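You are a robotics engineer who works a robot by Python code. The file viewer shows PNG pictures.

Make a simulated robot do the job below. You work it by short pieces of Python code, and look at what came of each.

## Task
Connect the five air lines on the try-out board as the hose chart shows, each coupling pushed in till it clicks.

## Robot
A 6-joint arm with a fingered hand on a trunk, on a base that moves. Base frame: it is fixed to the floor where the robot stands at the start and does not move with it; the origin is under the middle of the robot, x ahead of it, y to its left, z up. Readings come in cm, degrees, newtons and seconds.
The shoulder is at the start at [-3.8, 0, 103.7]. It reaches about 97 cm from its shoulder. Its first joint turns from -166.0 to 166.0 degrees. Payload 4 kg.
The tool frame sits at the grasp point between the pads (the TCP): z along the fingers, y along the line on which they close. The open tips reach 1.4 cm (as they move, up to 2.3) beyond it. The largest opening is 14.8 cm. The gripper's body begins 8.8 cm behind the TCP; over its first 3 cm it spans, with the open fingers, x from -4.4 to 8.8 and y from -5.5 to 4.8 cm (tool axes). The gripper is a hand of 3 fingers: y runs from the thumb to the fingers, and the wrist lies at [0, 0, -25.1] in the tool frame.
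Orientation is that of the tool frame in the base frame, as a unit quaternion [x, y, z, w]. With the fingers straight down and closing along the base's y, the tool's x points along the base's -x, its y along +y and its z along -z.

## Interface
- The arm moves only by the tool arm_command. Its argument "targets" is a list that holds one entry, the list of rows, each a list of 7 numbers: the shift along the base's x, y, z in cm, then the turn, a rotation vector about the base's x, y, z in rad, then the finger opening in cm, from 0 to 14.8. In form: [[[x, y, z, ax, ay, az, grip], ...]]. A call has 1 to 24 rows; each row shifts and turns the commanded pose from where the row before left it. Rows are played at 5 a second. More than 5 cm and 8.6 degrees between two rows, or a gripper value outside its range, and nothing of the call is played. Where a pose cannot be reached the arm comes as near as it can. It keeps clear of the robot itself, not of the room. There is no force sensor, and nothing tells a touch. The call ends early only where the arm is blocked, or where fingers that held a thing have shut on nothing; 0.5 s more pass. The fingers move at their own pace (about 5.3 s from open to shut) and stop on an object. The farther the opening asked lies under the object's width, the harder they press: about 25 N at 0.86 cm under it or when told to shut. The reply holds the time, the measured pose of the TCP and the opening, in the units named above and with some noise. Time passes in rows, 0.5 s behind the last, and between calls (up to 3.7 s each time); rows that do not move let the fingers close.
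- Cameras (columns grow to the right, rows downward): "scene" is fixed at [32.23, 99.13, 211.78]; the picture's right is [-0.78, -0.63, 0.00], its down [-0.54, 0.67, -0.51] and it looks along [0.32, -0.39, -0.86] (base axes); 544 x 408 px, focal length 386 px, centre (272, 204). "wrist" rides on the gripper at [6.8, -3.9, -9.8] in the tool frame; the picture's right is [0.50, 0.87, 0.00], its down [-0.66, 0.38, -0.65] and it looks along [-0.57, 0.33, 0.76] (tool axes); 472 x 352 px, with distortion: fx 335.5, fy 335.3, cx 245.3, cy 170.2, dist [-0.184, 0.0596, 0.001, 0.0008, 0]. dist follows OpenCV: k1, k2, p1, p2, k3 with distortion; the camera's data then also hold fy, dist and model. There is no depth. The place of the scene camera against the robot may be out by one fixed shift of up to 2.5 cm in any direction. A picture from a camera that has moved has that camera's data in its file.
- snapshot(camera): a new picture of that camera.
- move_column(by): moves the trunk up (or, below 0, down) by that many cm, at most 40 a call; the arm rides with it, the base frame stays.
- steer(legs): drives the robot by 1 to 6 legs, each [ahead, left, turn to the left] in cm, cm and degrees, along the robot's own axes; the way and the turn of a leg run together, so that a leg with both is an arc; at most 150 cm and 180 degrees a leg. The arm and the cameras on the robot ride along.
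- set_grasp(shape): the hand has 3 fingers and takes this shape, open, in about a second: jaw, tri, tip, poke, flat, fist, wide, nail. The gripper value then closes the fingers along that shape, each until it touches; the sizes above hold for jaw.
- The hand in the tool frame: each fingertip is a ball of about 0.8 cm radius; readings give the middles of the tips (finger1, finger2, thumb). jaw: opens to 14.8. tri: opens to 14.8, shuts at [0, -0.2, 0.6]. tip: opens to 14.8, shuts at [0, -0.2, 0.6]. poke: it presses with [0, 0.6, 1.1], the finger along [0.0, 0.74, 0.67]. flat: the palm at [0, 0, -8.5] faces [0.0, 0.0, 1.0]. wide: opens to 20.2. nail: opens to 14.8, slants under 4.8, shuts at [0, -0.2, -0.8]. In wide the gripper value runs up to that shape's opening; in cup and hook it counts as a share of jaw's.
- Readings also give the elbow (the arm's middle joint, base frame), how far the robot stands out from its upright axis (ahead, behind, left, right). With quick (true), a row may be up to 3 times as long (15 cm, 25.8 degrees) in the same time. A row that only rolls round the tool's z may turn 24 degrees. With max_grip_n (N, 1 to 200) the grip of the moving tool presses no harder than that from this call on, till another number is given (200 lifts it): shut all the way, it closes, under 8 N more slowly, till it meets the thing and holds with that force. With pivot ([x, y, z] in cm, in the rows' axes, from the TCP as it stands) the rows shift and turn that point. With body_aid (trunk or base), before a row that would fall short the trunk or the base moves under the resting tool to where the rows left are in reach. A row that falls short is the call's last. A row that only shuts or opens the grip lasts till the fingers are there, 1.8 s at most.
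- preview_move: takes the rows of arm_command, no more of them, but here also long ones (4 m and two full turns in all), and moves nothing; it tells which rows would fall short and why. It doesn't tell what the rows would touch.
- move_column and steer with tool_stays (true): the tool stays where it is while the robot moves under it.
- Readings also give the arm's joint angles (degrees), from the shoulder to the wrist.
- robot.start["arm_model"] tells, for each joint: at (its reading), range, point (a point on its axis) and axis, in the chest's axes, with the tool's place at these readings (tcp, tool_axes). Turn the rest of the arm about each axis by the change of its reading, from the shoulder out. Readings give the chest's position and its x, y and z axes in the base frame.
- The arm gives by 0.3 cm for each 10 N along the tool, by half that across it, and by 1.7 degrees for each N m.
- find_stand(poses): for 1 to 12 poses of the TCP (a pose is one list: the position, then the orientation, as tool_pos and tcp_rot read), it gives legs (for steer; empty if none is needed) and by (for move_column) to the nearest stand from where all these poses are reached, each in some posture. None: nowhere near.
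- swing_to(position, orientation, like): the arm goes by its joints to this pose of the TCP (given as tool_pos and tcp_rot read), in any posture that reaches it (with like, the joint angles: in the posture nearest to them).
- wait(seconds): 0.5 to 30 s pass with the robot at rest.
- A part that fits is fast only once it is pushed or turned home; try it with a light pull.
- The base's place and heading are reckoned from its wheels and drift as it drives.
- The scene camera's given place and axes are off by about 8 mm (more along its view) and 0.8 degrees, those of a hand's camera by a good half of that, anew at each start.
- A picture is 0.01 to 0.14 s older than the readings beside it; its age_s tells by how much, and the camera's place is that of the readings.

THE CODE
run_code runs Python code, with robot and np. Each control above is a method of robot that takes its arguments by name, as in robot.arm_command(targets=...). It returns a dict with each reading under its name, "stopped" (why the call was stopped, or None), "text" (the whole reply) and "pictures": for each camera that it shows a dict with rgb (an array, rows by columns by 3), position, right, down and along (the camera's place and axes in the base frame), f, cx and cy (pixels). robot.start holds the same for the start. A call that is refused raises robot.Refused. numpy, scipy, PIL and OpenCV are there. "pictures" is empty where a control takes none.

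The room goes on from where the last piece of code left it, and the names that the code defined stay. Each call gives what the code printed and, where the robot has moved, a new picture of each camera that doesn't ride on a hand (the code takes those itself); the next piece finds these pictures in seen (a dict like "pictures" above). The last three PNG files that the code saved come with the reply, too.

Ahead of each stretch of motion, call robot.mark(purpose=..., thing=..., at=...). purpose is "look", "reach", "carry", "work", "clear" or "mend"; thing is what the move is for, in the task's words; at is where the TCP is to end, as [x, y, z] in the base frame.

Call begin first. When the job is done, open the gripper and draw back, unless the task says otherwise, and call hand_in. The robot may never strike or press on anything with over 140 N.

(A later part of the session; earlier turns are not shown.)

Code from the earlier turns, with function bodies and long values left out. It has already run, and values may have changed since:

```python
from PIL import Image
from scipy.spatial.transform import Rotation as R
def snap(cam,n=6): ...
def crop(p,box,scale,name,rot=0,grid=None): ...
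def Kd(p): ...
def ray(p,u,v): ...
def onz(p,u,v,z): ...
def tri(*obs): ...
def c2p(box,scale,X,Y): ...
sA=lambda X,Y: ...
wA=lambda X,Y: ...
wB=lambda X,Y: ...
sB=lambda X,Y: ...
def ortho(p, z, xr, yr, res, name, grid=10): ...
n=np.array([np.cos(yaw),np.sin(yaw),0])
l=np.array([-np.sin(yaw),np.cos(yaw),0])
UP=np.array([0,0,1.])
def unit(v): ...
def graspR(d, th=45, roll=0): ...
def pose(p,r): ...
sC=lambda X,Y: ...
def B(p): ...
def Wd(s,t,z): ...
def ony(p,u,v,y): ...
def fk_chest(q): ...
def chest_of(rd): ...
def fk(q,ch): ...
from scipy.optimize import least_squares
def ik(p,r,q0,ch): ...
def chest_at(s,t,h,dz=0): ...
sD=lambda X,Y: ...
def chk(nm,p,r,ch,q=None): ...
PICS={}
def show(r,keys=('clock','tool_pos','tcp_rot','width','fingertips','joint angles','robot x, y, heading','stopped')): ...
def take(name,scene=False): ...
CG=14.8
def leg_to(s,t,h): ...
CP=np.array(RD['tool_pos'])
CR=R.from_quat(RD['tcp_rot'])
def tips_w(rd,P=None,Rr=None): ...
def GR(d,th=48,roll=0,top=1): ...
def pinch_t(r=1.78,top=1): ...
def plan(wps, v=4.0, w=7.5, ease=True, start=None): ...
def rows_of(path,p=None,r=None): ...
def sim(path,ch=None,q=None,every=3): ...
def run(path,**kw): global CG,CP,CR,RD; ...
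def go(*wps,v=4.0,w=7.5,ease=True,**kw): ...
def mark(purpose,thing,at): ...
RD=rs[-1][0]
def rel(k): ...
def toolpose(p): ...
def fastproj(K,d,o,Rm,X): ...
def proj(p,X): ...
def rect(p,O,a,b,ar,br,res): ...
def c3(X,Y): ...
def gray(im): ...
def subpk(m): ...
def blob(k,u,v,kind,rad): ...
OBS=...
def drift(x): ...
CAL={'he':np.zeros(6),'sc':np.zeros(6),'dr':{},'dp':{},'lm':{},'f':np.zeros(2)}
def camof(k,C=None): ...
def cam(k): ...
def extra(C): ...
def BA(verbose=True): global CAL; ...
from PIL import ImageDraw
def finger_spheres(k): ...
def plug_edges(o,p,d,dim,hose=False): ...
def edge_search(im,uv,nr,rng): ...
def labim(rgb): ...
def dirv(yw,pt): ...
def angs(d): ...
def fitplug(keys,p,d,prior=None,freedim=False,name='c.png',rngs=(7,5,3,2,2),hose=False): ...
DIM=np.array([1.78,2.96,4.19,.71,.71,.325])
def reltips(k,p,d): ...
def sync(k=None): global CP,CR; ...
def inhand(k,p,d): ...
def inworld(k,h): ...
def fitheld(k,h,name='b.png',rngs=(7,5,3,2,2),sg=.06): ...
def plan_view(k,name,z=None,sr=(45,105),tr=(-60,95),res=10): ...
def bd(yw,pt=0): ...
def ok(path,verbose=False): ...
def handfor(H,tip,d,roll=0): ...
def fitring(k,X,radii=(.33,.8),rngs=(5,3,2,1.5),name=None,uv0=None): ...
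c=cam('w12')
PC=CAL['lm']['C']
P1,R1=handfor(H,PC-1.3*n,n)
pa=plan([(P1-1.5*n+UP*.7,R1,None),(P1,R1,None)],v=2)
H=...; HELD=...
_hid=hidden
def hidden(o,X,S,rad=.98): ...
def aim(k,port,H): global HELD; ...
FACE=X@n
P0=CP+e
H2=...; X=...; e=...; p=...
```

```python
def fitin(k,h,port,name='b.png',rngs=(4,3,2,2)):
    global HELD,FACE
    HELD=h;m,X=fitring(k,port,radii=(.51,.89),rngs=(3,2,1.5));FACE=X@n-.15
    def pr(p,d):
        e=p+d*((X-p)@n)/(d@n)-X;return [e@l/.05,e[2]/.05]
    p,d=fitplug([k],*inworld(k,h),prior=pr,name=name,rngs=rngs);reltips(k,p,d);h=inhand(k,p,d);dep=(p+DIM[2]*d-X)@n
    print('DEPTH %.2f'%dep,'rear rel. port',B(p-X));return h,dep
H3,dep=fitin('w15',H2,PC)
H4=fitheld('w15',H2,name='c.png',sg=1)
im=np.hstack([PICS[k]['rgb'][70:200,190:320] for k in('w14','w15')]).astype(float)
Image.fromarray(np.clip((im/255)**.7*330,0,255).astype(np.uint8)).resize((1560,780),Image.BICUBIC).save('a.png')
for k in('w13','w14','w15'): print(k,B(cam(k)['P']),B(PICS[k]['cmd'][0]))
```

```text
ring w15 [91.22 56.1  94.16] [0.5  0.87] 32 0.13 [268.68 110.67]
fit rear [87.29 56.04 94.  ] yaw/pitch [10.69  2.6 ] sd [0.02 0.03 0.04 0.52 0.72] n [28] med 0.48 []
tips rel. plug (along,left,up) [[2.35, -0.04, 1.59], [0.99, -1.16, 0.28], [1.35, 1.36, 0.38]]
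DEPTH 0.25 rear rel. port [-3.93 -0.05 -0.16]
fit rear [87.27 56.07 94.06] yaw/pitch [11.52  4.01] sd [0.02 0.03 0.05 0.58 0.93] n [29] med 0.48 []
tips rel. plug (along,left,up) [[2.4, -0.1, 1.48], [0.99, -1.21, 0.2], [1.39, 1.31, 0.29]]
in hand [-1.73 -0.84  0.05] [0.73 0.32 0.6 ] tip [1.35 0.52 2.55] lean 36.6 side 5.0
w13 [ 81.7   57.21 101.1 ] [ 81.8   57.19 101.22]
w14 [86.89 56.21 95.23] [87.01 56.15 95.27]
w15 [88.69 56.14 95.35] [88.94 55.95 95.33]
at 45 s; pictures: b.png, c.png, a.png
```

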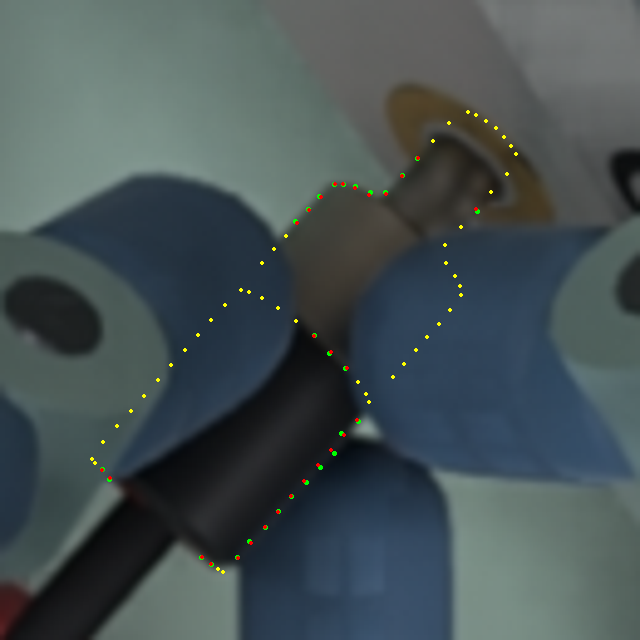

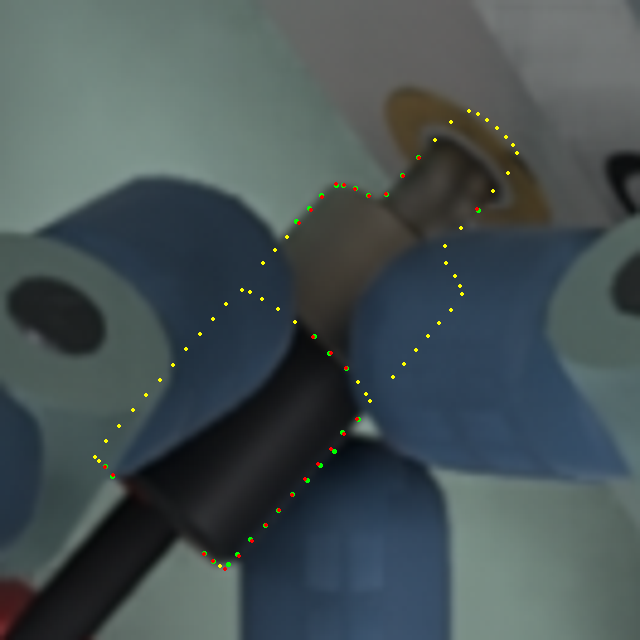

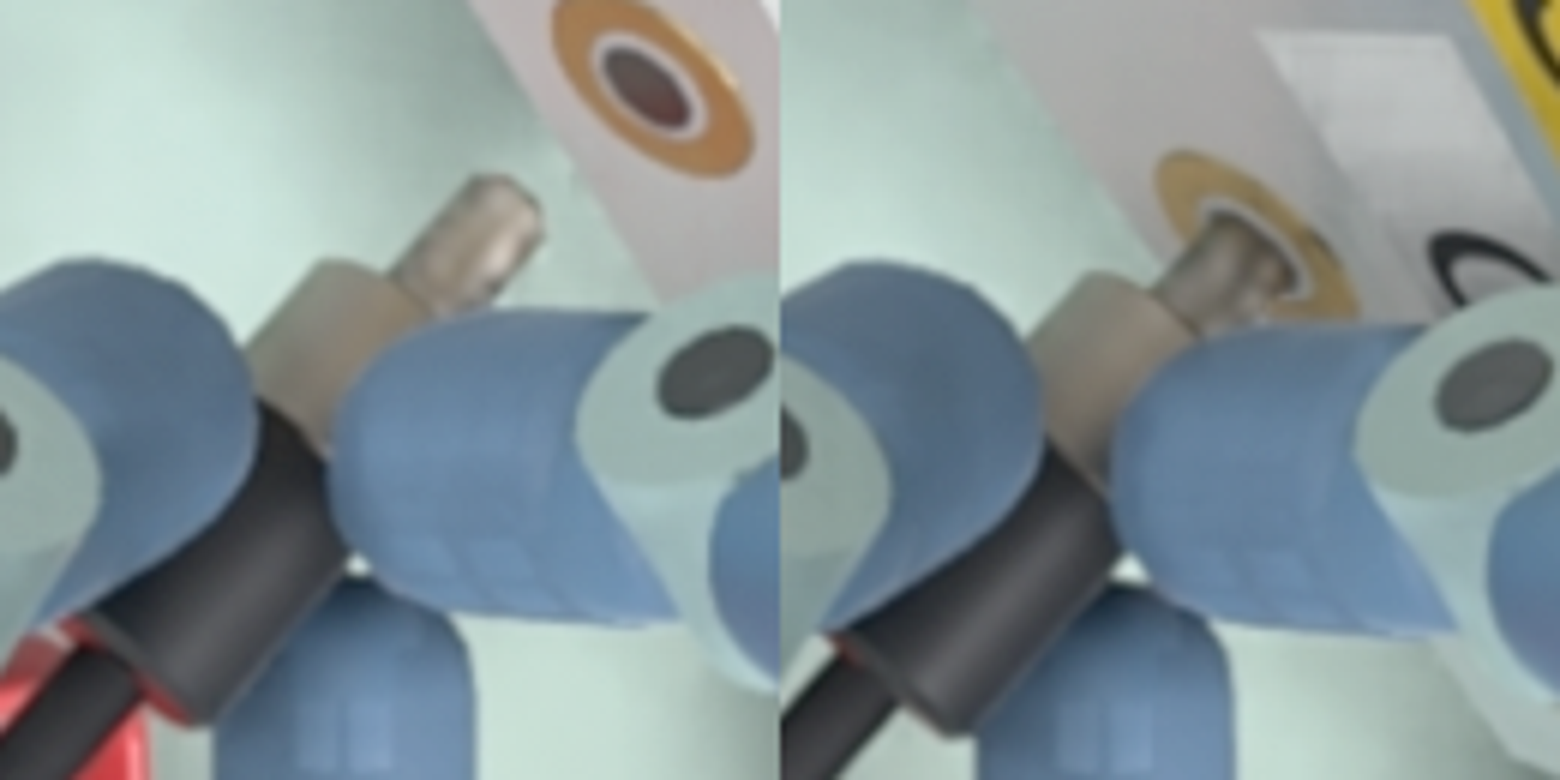

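```python
def zoom(keys,name='a.png',box=(170,60,330,220)):
    im=np.hstack([PICS[k]['rgb'][box[1]:box[3],box[0]:box[2]] for k in keys]).astype(float);s=min(5,1600/im.shape[1])
    Image.fromarray(np.clip((im/255)**.75*300,0,255).astype(np.uint8)).resize((int(im.shape[1]*s),int(im.shape[0]*s)),Image.BICUBIC).save(name)
P0=CP.copy()
run([(P0+.15*n+.1*UP,CR,CG),(P0+.35*n+.12*UP,CR,CG)])
take('w16');H3,dep=fitin('w16',H3,PC);zoom(['w15','w16'])
```

```text
t 45.7 cmd [89.29 55.95 95.45] off [-0.32  0.1   0.29] rot [ 0.15 -0.1  -0.06] w 1.41 tips [[0.67, 0.37, 0.16], [-1.21, 0.55, 0.48], [0.0, -1.04, 0.32]] q [-44.4, 43.8, 0.0, 60.8, -50.6, 47.5, 133.7]
ring w16 [91.22 56.05 94.11] [0.51 0.89] 25 0.03 [258.84 115.13]
fit rear [88.98 57.23 97.13] yaw/pitch [-19.36 -50.35] sd [0.14 0.23 0.4  4.02 1.55] n [23] med 1.07 []
tips rel. plug (along,left,up) [[1.69, -0.69, 0.19], [2.41, -2.09, -0.9], [1.68, -0.27, -1.32]]
DEPTH 0.11 rear rel. port [-2.24  1.17  3.02]
at 46 s; pictures: scene, b.png, a.png
```

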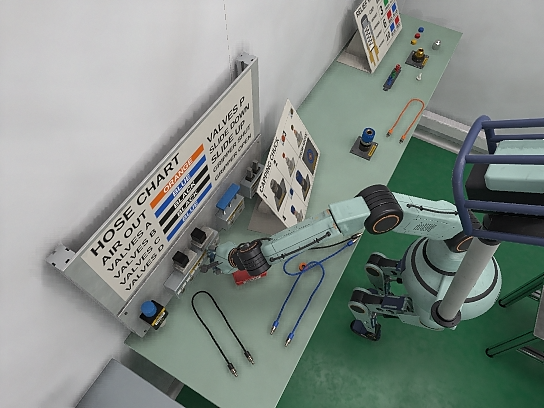

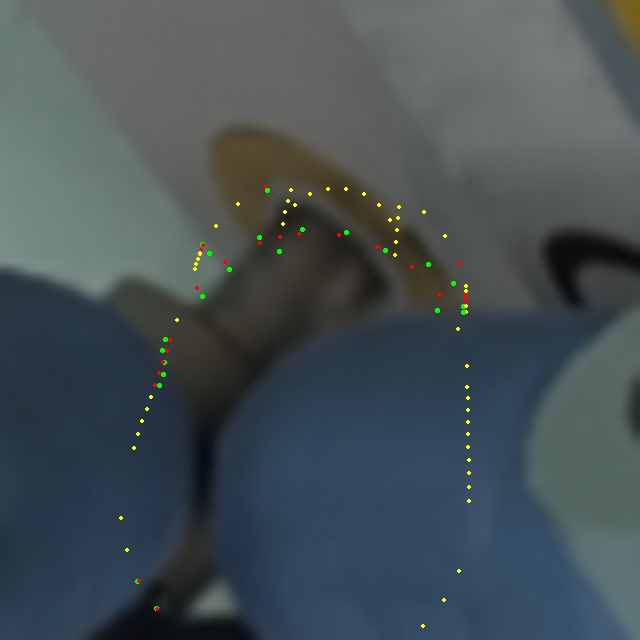

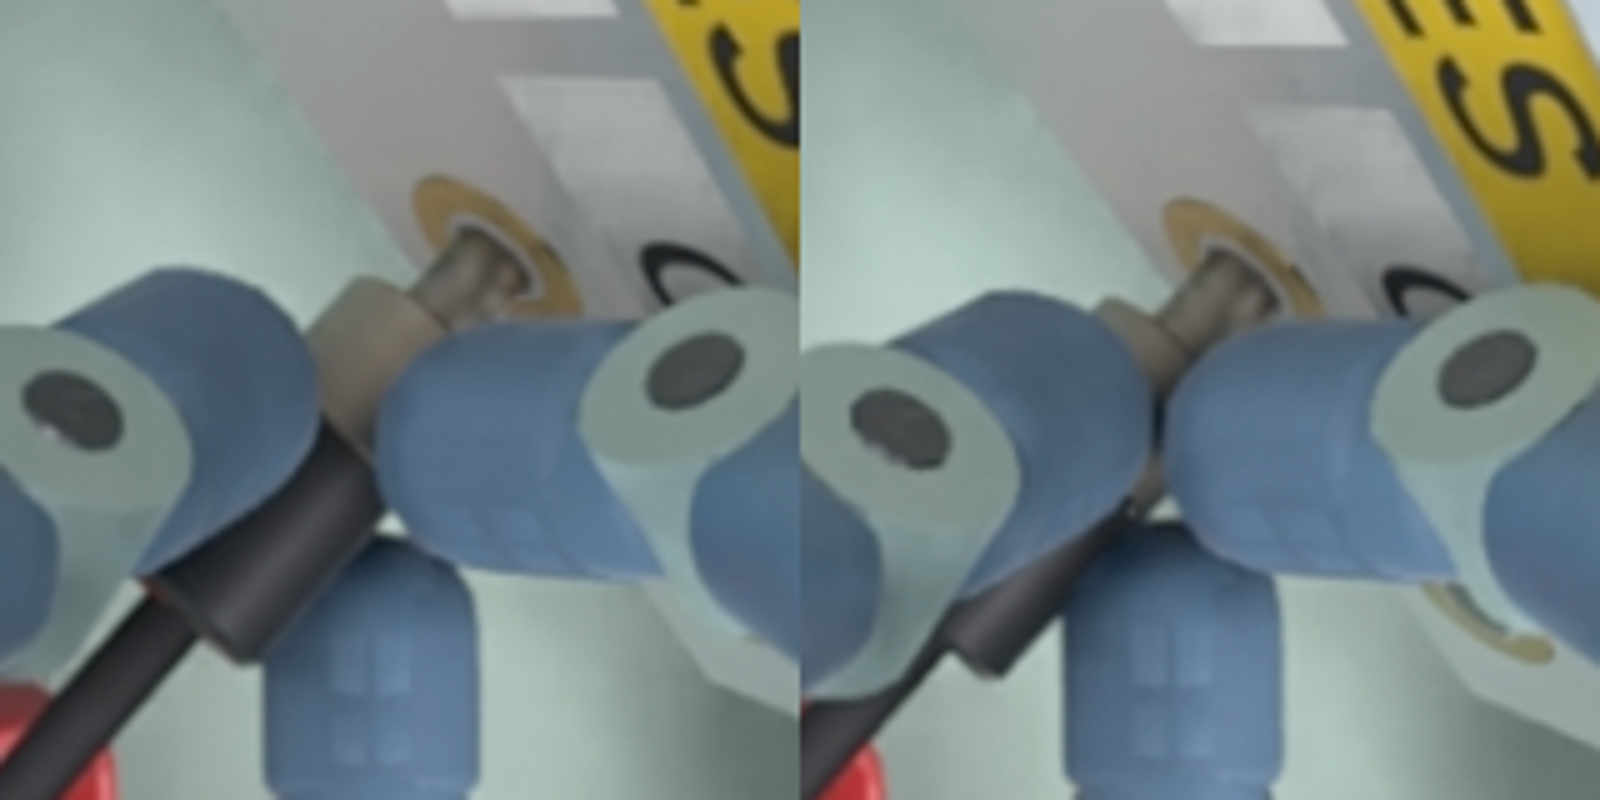

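```python
H3,dep=fitin('w15',H2,PC,name=None);pw,dw=inworld('w15',H3)
H4,dep=fitin('w16',inhand('w16',pw,dw),PC,rngs=(3,2,2))
crop(PICS['w16'],(0,0,472,352),3,'a.png',grid=20)
for k in('w14','w15','w16'): print(k,B(cam(k)['P']),B(PICS[k]['cmd'][0]))
```

```text
ring w15 [91.22 56.1  94.16] [0.5  0.87] 32 0.13 [268.68 110.67]
fit rear [87.29 56.04 94.  ] yaw/pitch [10.69  2.6 ] sd [0.02 0.03 0.04 0.52 0.72] n [28] med 0.48 []
tips rel. plug (along,left,up) [[2.35, -0.04, 1.59], [0.99, -1.16, 0.28], [1.35, 1.36, 0.38]]
DEPTH 0.25 rear rel. port [-3.93 -0.05 -0.16]
ring w16 [91.22 56.05 94.1 ] [0.51 0.9 ] 28 0.08 [258.79 115.19]
fit rear [87.32 56.   93.85] yaw/pitch [10.47  3.47] sd [0.02 0.04 0.07 0.77 1.18] n [15] med 0.38 []
tips rel. plug (along,left,up) [[2.53, -0.01, 1.96], [1.43, -1.03, 0.77], [1.67, 0.94, 1.04]]
DEPTH 0.28 rear rel. port [-3.9  -0.05 -0.26]
w14 [86.89 56.21 95.23] [87.01 56.15 95.27]
w15 [88.69 56.14 95.35] [88.94 55.95 95.33]
w16 [89.04 56.06 95.57] [89.29 55.95 95.45]
at 46 s; pictures: b.png, a.png
```

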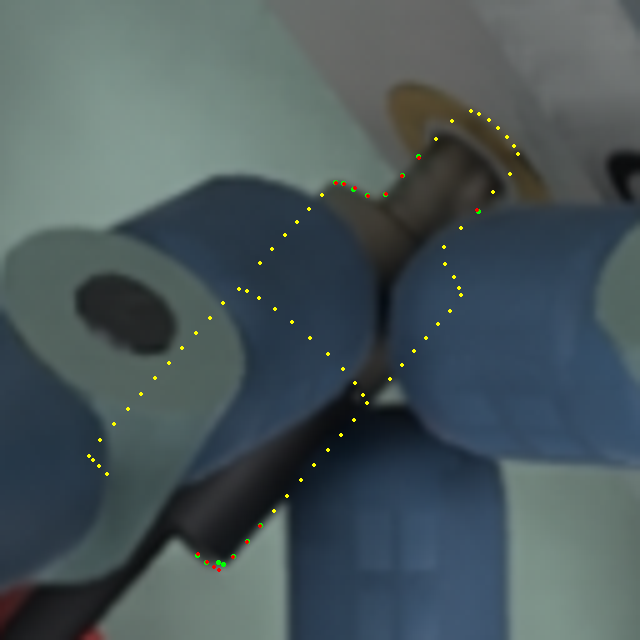

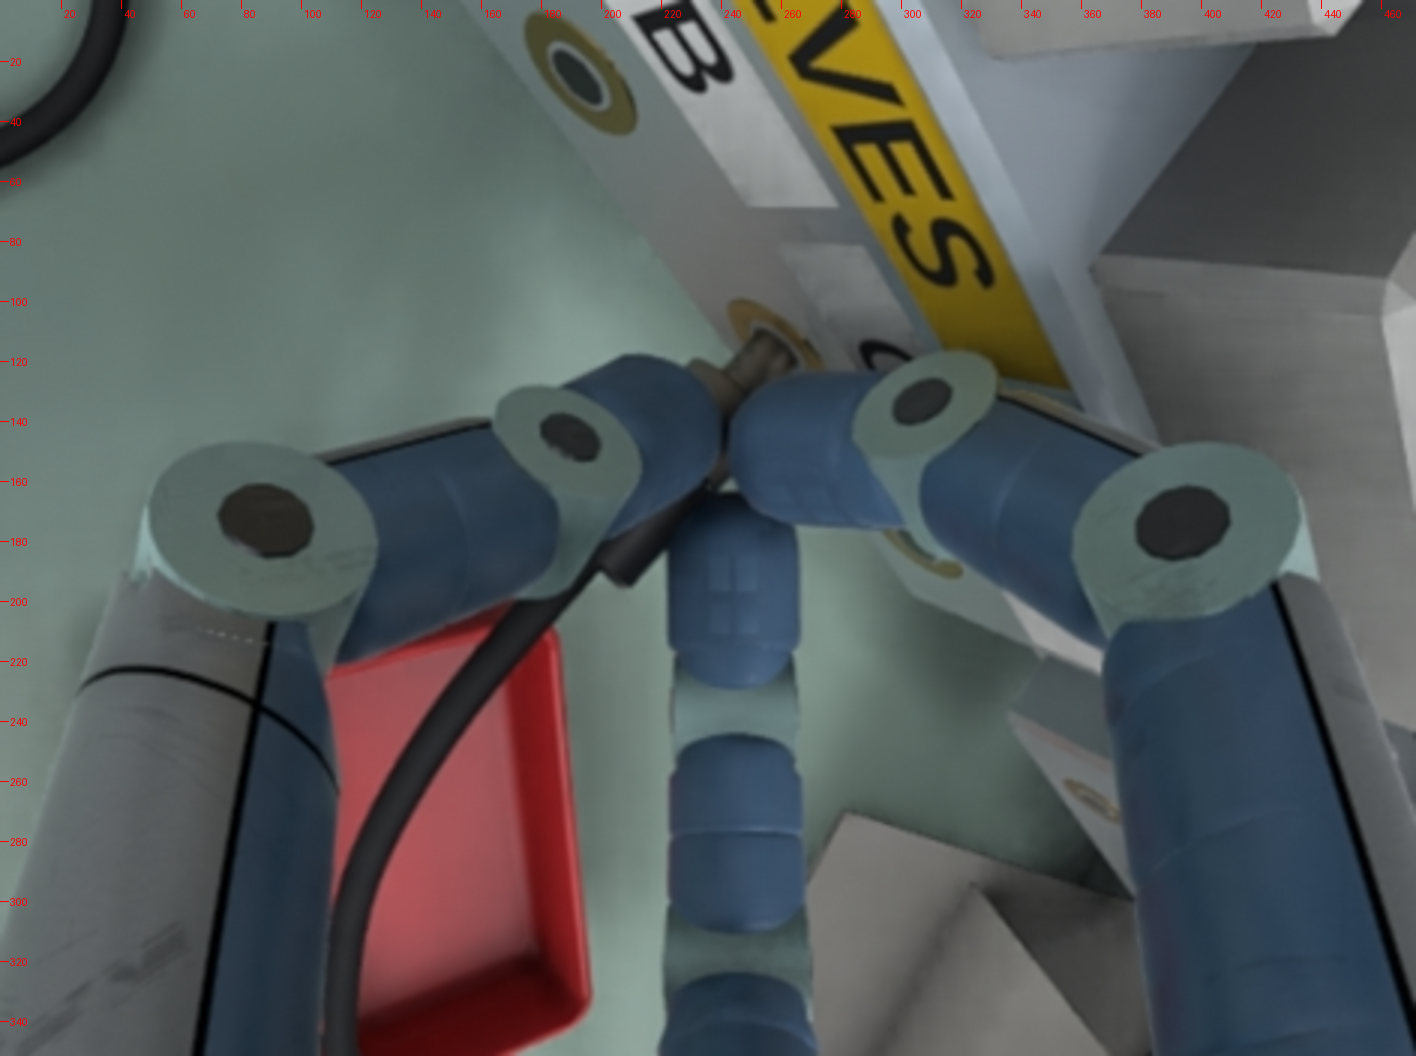

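```python
X=Wd(91.22,56.06,94.14)
def firmpose(X,dep,th=55,u=1.05,roll=0):
    Rg=GR(n,th,roll);return X+(dep-DIM[2]+u)*n-Rg.apply([0,0,.55]),Rg
Pf,Rf=firmpose(X,.27);print(B(Pf),B(CP))
run([(CP-.2*n,CR,2.9),(CP-.3*n,CR,2.9)]+plan([(Pf,Rf,2.9)],v=.4,w=6,start=(CP-.3*n,CR,2.9),ease=False))
take('w17');pw,dw=inworld('w16',H4)
H5,dep=fitin('w17',inhand('w17',pw,dw),PC);zoom(['w16','w17'])
```

```text
[87.9  56.06 94.46] [89.29 55.95 95.45]
t 47.6 cmd [87.9  56.06 94.46] off [-0.01  0.18 -0.05] rot [ 0.12 -0.08  0.04] w 3.05 tips [[2.2, 1.2, 0.55], [-2.0, 1.13, 0.64], [-0.02, -2.2, 0.59]] q [-46.8, 40.8, 0.0, 77.3, -83.9, 42.0, 165.7]
ring w17 [91.22 56.11 94.2 ] [0.52 0.87] 29 0.07 [281.16 104.37]
fit rear [87.38 55.77 93.59] yaw/pitch [14.66  9.16] sd [0.03 0.02 0.04 0.51 0.66] n [60] med 0.51 []
tips rel. plug (along,left,up) [[2.84, 0.26, 2.2], [0.17, -1.58, -0.47], [0.53, 2.28, -0.46]]
DEPTH 0.28 rear rel. port [-3.84 -0.34 -0.61]
at 48 s; pictures: scene, b.png, a.png
```

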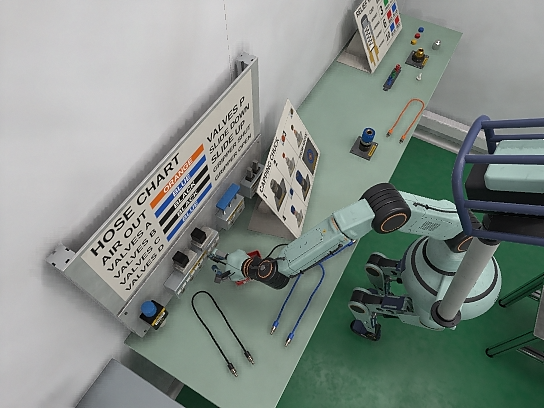

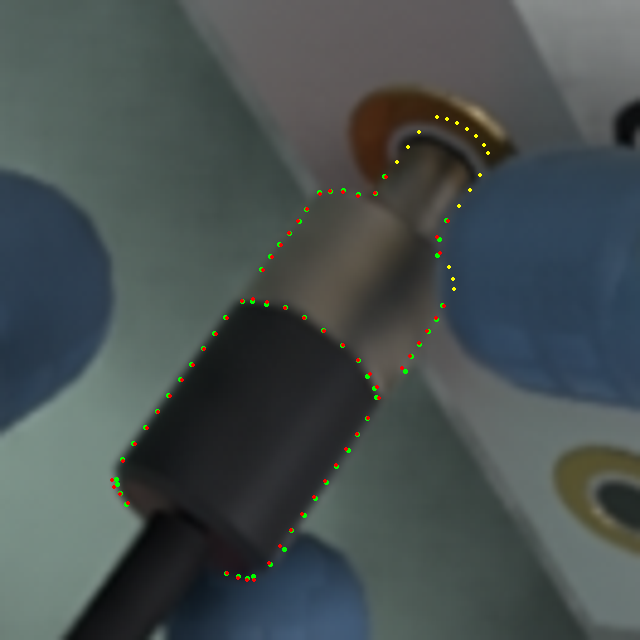

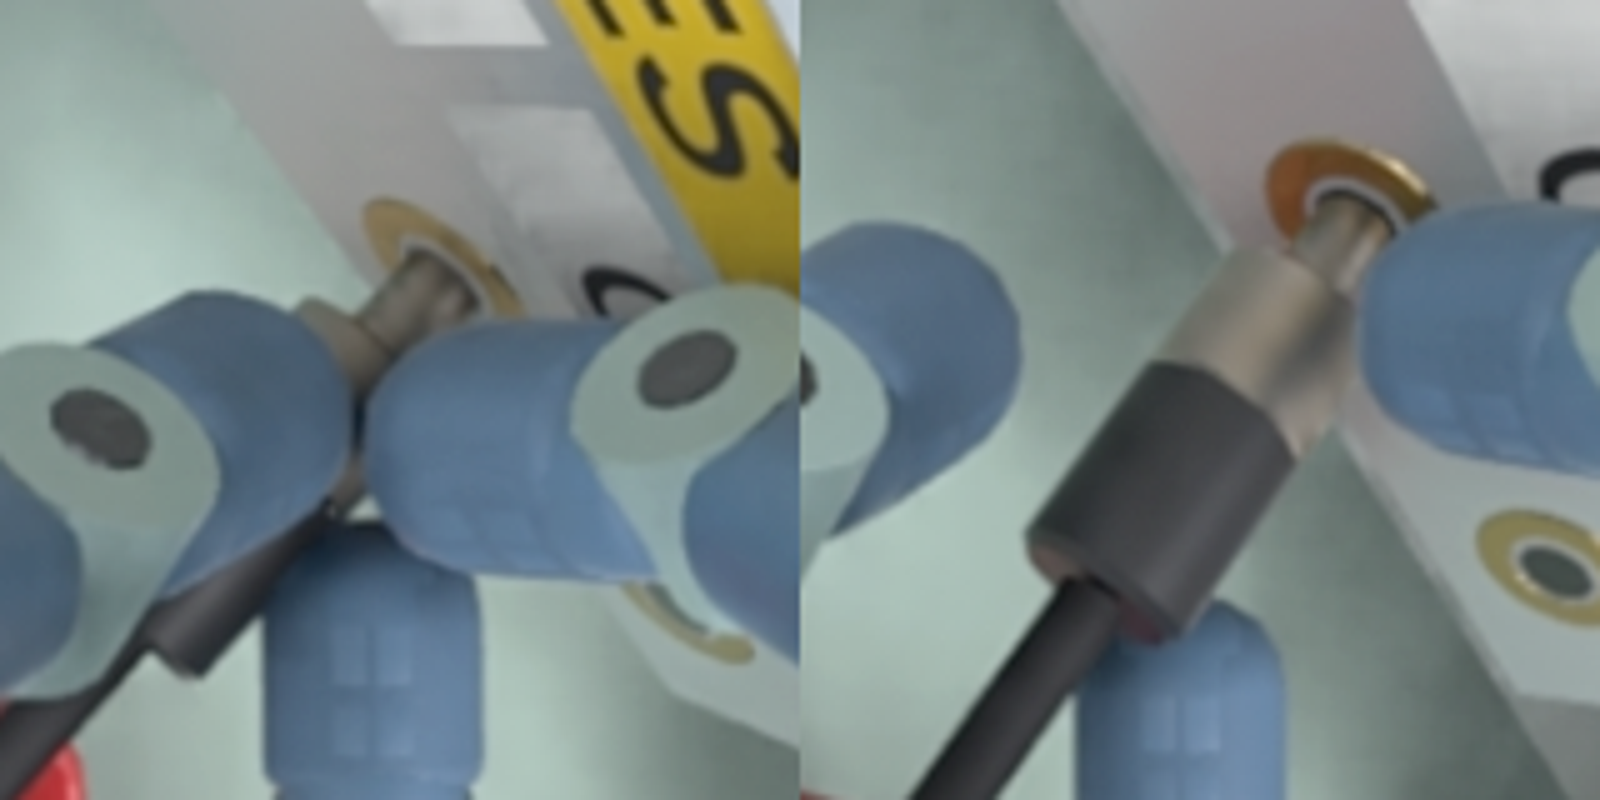

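```python
P1=CP+.15*n-.35*l-.35*UP;P2=CP+.2*n-.1*l+.05*UP
run([(P1,CR,2.9),(P1,CR,.6),(P1,CR,.6),(P1,CR,.6),(P2,CR,.6)],max_grip_n=14)
take('w18');H6,dep=fitin('w18',inhand('w18',X+(.28-DIM[2])*n,n),PC,name='b.png')
run([(P2+.2*n,CR,.6),(P2+.45*n,CR,.6)])
take('w19');H7,dep=fitin('w19',H6,PC,name='c.png',rngs=(6,4,3,2));zoom(['w18','w19'])
```

```text
t 49.9 cmd [88.1  55.96 94.51] off [-0.25  0.07  0.28] rot [-0.05 -0.04 -0.17] w 1.67 tips [[1.06, 0.57, 0.43], [-1.13, 0.78, 0.48], [0.1, -1.38, 0.5]] q [-46.7, 40.7, 0.0, 77.1, -83.6, 41.9, 165.3]
ring w18 [91.22 56.08 94.15] [0.52 0.87] 43 0.1 [274.63 103.13]
fit rear [87.23 56.15 94.52] yaw/pitch [12.12 -4.66] sd [0.09 0.12 0.16 2.35 2.53] n [24] med 0.76 []
tips rel. plug (along,left,up) [[1.63, -0.11, 1.1], [0.7, -1.33, -0.48], [0.84, 1.15, -0.49]]
DEPTH 0.18 rear rel. port [-3.99  0.07  0.37]
t 50.5 cmd [88.55 55.96 94.51] off [-0.49  0.23  0.31] rot [ 0.02 -0.1  -0.01] w 1.59 tips [[1.01, 0.59, 0.36], [-1.36, 0.62, 0.43], [0.02, -1.32, 0.5]] q [-46.6, 40.9, 0.0, 76.8, -83.5, 41.8, 165.0]
ring w19 [91.22 56.23 94.2 ] [0.51 0.85] 29 0.3 [273.35 104.09]
fit rear [87.27 56.27 94.53] yaw/pitch [11.77 -4.26] sd [0.09 0.14 0.18 2.71 2.82] n [23] med 0.49 []
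tips rel. plug (along,left,up) [[1.64, -0.17, 1.12], [0.61, -1.33, -0.68], [0.88, 1.03, -0.51]]
DEPTH 0.22 rear rel. port [-3.95  0.05  0.32]
at 51 s; pictures: scene, b.png, c.png, a.png
```

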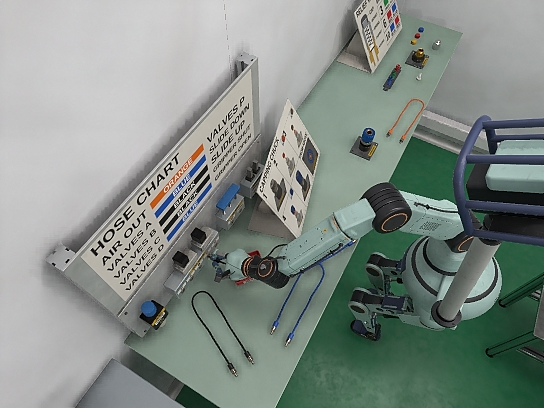

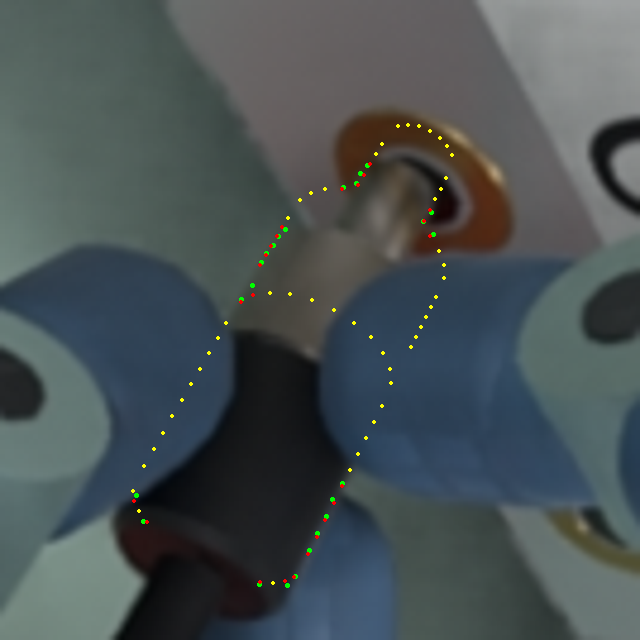

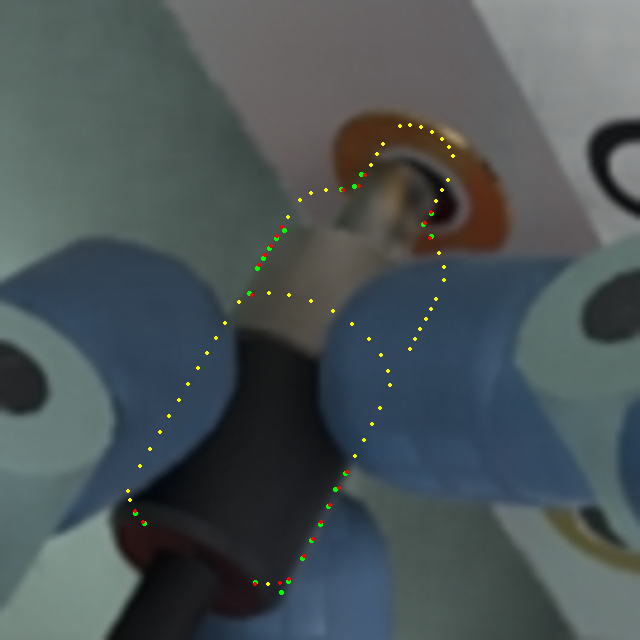

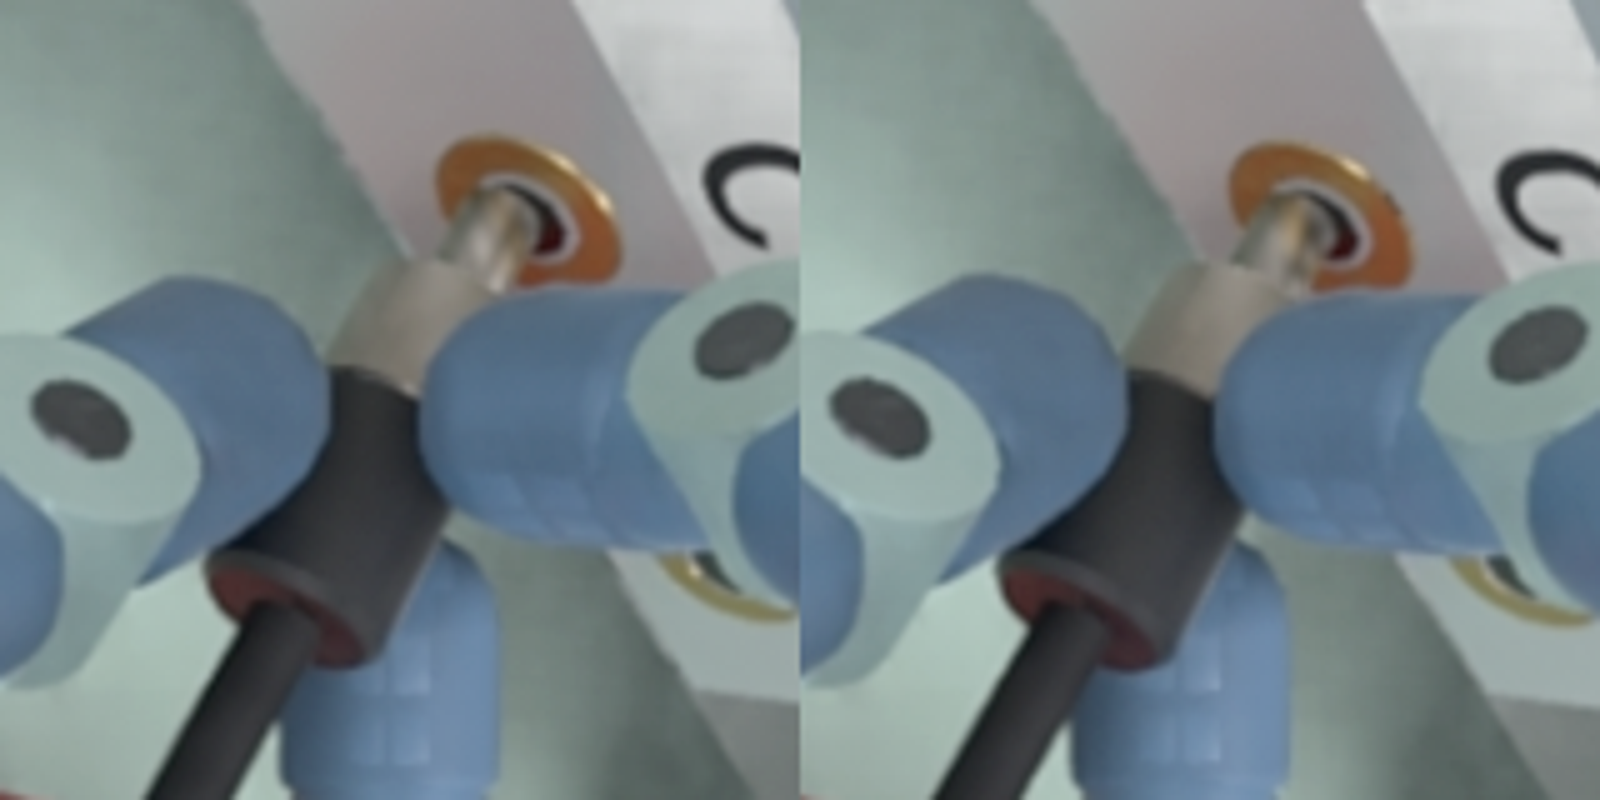

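```python
mark('mend','black air line into VALVES C',CP-1.2*n)
run([(CP-.6*n,CR,CG),(CP-1.3*n,CR,CG)])
take('w20');FACE=1e9
def guess(lean,u=1.1,c=(0,0,.45)):
    d=np.array([.866*np.cos(np.radians(lean)),.5*np.cos(np.radians(lean)),np.sin(np.radians(lean))]);return np.array(c)-u*d,d
H=fitheld('w20',guess(72),name='b.png',rngs=(9,7,5,3,2,2));zoom(['w19','w20'])
e,X=aim('w20',PC,H)
for roll in(-30,-20,20,30):
    P1,R1=handfor(H,PC-1.0*n,n,roll);print(roll,B(P1),ik(P1,R1,RD['joint angles'],chest_of(RD))[0])
```

```text
t 51.5 cmd [87.25 55.96 94.51] off [-0.06  0.12 -0.14] rot [-0.1  -0.02 -0.07] w 1.42 tips [[1.01, 0.55, 0.38], [-1.36, 0.62, 0.43], [0.03, -1.39, 0.56]] q [-47.1, 40.1, 0.0, 78.9, -84.7, 42.2, 167.0]
fit rear [86.4  55.78 93.81] yaw/pitch [15.74 -2.41] sd [0.04 0.04 0.06 0.55 0.57] n [46] med 0.53 []
tips rel. plug (along,left,up) [[1.74, 0.06, 1.41], [0.56, -1.06, -0.32], [1.05, 1.34, -0.22]]
in hand [-0.95 -0.28 -0.31] [0.52 0.17 0.84] tip [1.23 0.43 3.2 ] lean 56.9 side 6.5
ring w20 [91.22 56.06 94.08] [0.52 0.86] 59 0.54 [285.77  91.23]
port - tip [ 0.66 -0.19  0.44] dir [ 0.99  0.11 -0.04]
-30 [86.83 56.52 94.64] [-52.68  54.53   0.    57.84 -81.52  69.95 139.86]
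-20 [86.83 56.43 94.71] [-51.77  50.24   0.    63.82 -80.77  63.64 149.21]
20 [86.83 55.99 94.8 ] [-45.98  37.17   0.    85.47 -96.26  37.   197.99]
30 [86.83 55.88 94.78] [ -44.15   35.37    0.     89.94 -108.42   32.25  217.2 ]
at 51 s; pictures: scene, b.png, a.png
```

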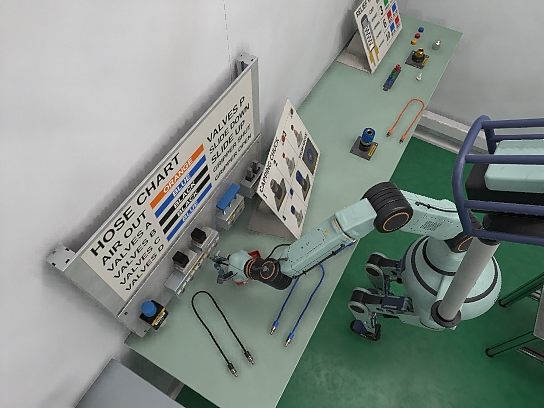

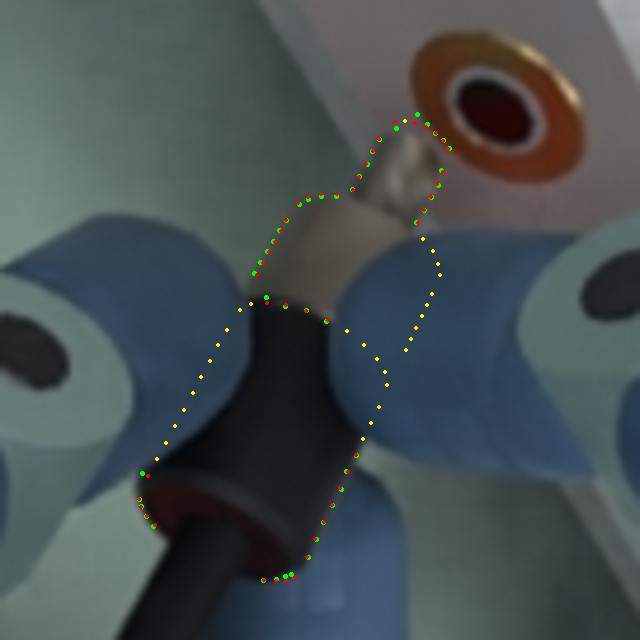

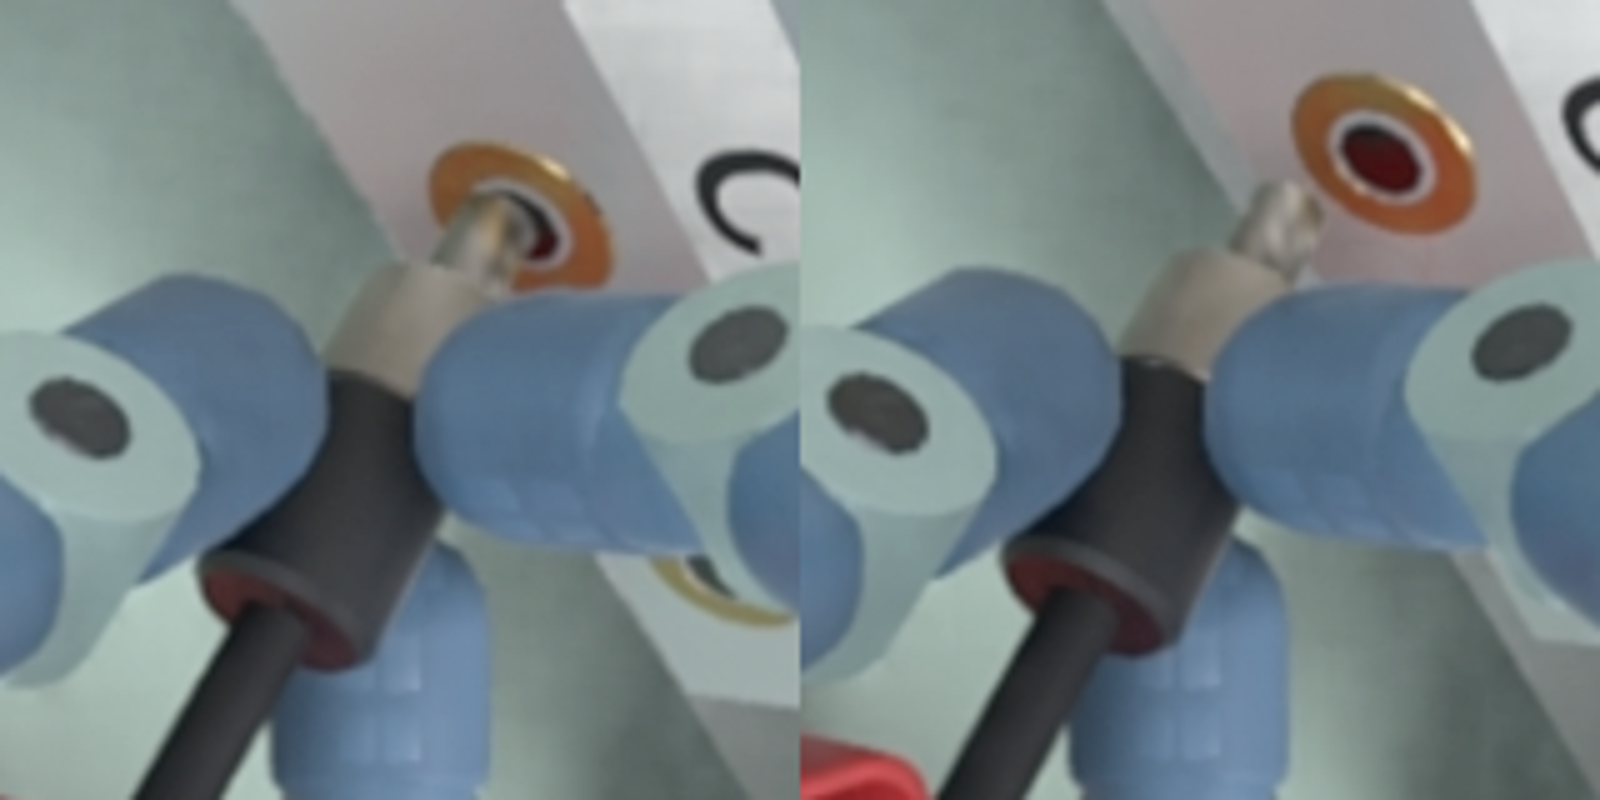

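```python
P1,R1=handfor(H,X-.9*n,n,-12);P1=P1-(cam('w20')['P']-CP)*np.array([1,1,0])
pa=plan([(P1,R1,None)],v=1,w=5)
if ok(pa):
    run(pa);take('w21');FACE=X@n-1.05
    H=fitheld('w21',H,name='b.png',rngs=(4,3,2,2));e,X=aim('w21',PC,H);zoom(['w20','w21'])
```

```text
q min [-51.  41.  68. -84.  44. 157.] max [-48.  47.  78. -81.  58. 166.] end [-51.  47.  68. -81.  58. 157.] maxstep 5.0
t 52.8 cmd [86.97 56.28 94.68] off [-0.09  0.2   0.09] rot [ 0.12 -0.   -0.02] w 1.49 tips [[1.03, 0.62, 0.46], [-1.36, 0.62, 0.43], [0.02, -1.37, 0.49]] q [-50.9, 47.2, 0.0, 68.3, -81.1, 58.3, 157.1]
fit rear [86.03 56.44 94.24] yaw/pitch [ 4.12 -3.68] sd [0.03 0.05 0.04 1.02 0.79] n [40] med 0.46 []
tips rel. plug (along,left,up) [[1.79, 0.24, 1.35], [0.75, -1.26, -0.19], [0.98, 1.13, -0.54]]
in hand [-0.76 -0.38 -0.48] [0.42 0.2  0.88] tip [1.02 0.47 3.22] lean 62.0 side 2.1
ring w21 [91.22 56.18 94.2 ] [0.52 0.87] 64 0.17 [279.38  83.71]
port - tip [1.03 0.12 0.23] dir [ 0.99 -0.09 -0.06]
at 53 s; pictures: scene, b.png, a.png
```

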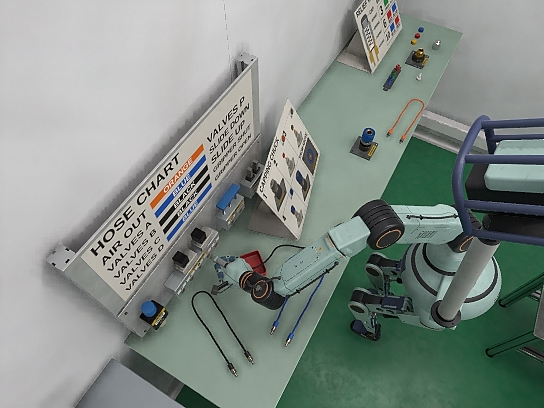

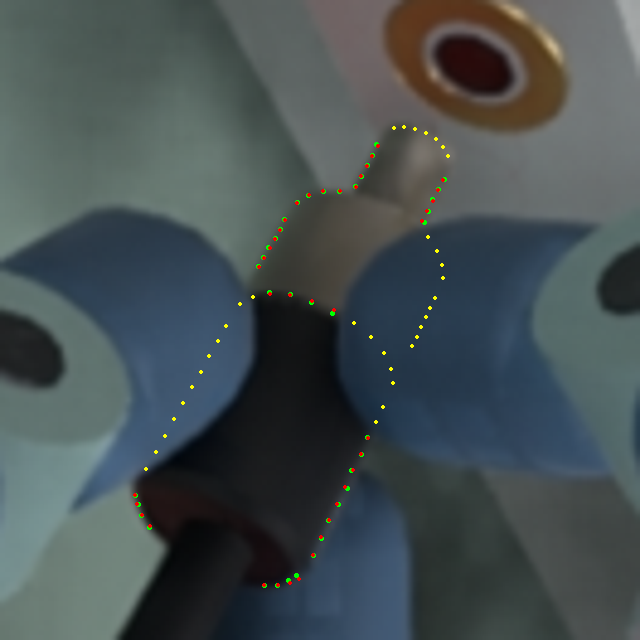

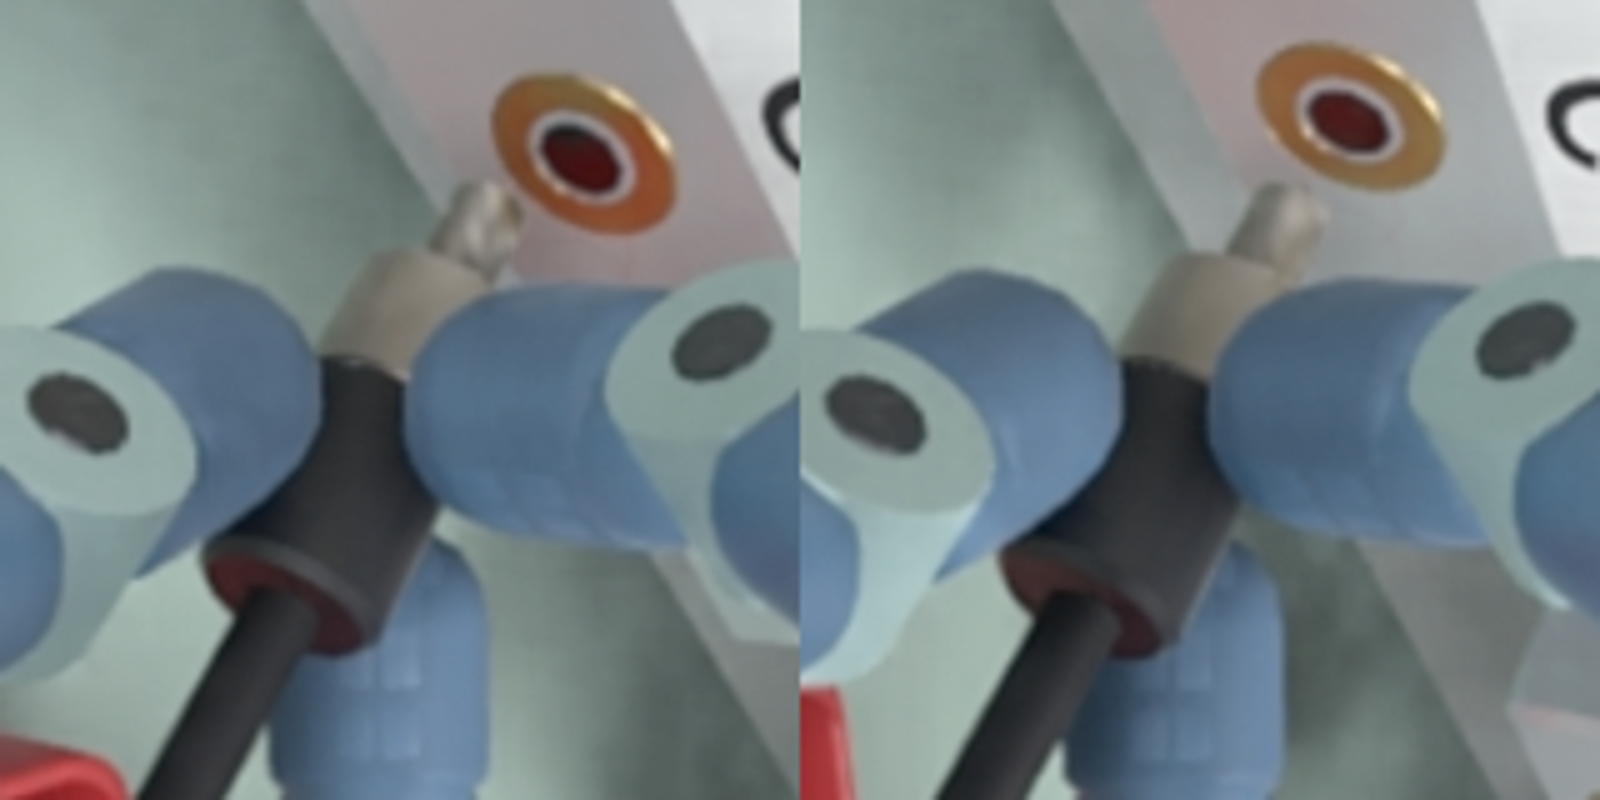

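```python
FACE=1e9
H=fitheld('w21',H,name='c.png',rngs=(2,2,1.5));e,X=aim('w21',PC,H)
def corr(k,H,tip,roll=0):
    # command that brings the held plug's tip to `tip` along n, allowing for the arm's present offset
    c=cam(k);P1,R1=handfor(H,tip,n,roll);return CP+(P1-c['P']),R1*c['Rt'].inv()*CR
mark('work','black air line into VALVES C',CP+2.3*n)
P1,R1=corr('w21',H,X-.35*n,-12)
pa=plan([(P1,R1,None)],v=.5,w=4)
if ok(pa):
    run(pa);take('w22');FACE=X@n-.5
    H=fitheld('w22',H,name='b.png',rngs=(3,2,2));e,X=aim('w22',PC,H);zoom(['w21','w22'])
```

```text
fit rear [86.03 56.41 94.22] yaw/pitch [ 4.85 -3.04] sd [0.03 0.04 0.03 0.45 0.35] n [47] med 0.48 []
tips rel. plug (along,left,up) [[1.8, 0.25, 1.35], [0.72, -1.24, -0.18], [0.98, 1.14, -0.53]]
in hand [-0.78 -0.37 -0.46] [0.44 0.2  0.88] tip [1.05 0.47 3.21] lean 61.2 side 2.7
ring w21 [91.22 56.18 94.2 ] [0.52 0.87] 64 0.14 [279.38  83.72]
port - tip [1.02 0.09 0.2 ] dir [ 1.   -0.08 -0.05]
q min [-50.  45.  71. -89.  55. 160.] max [-50.  46.  74. -85.  56. 162.] end [-50.  45.  74. -89.  55. 162.] maxstep 4.0
t 53.7 cmd [87.58 56.11 94.71] off [ 0.04 -0.01  0.11] rot [ 0.08  0.01 -0.3 ] w 1.45 tips [[1.16, 0.62, 0.35], [-1.36, 0.62, 0.43], [0.02, -1.37, 0.49]] q [-49.9, 45.6, 0.0, 73.3, -88.9, 54.8, 162.0]
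fit rear [86.78 55.99 94.25] yaw/pitch [9.42 0.74] sd [0.03 0.05 0.04 1.01 0.84] n [35] med 0.47 []
tips rel. plug (along,left,up) [[1.78, 0.37, 1.44], [0.71, -1.22, -0.2], [0.98, 1.16, -0.56]]
in hand [-0.79 -0.34 -0.46] [0.45 0.2  0.87] tip [1.1  0.51 3.18] lean 60.4 side 2.9
ring w22 [91.22 56.15 94.17] [0.51 0.87] 45 0.07 [266.95  95.36]
port - tip [ 0.25  0.15 -0.14] dir [1.   0.   0.01]
at 54 s; pictures: scene, c.png, b.png, a.png
```

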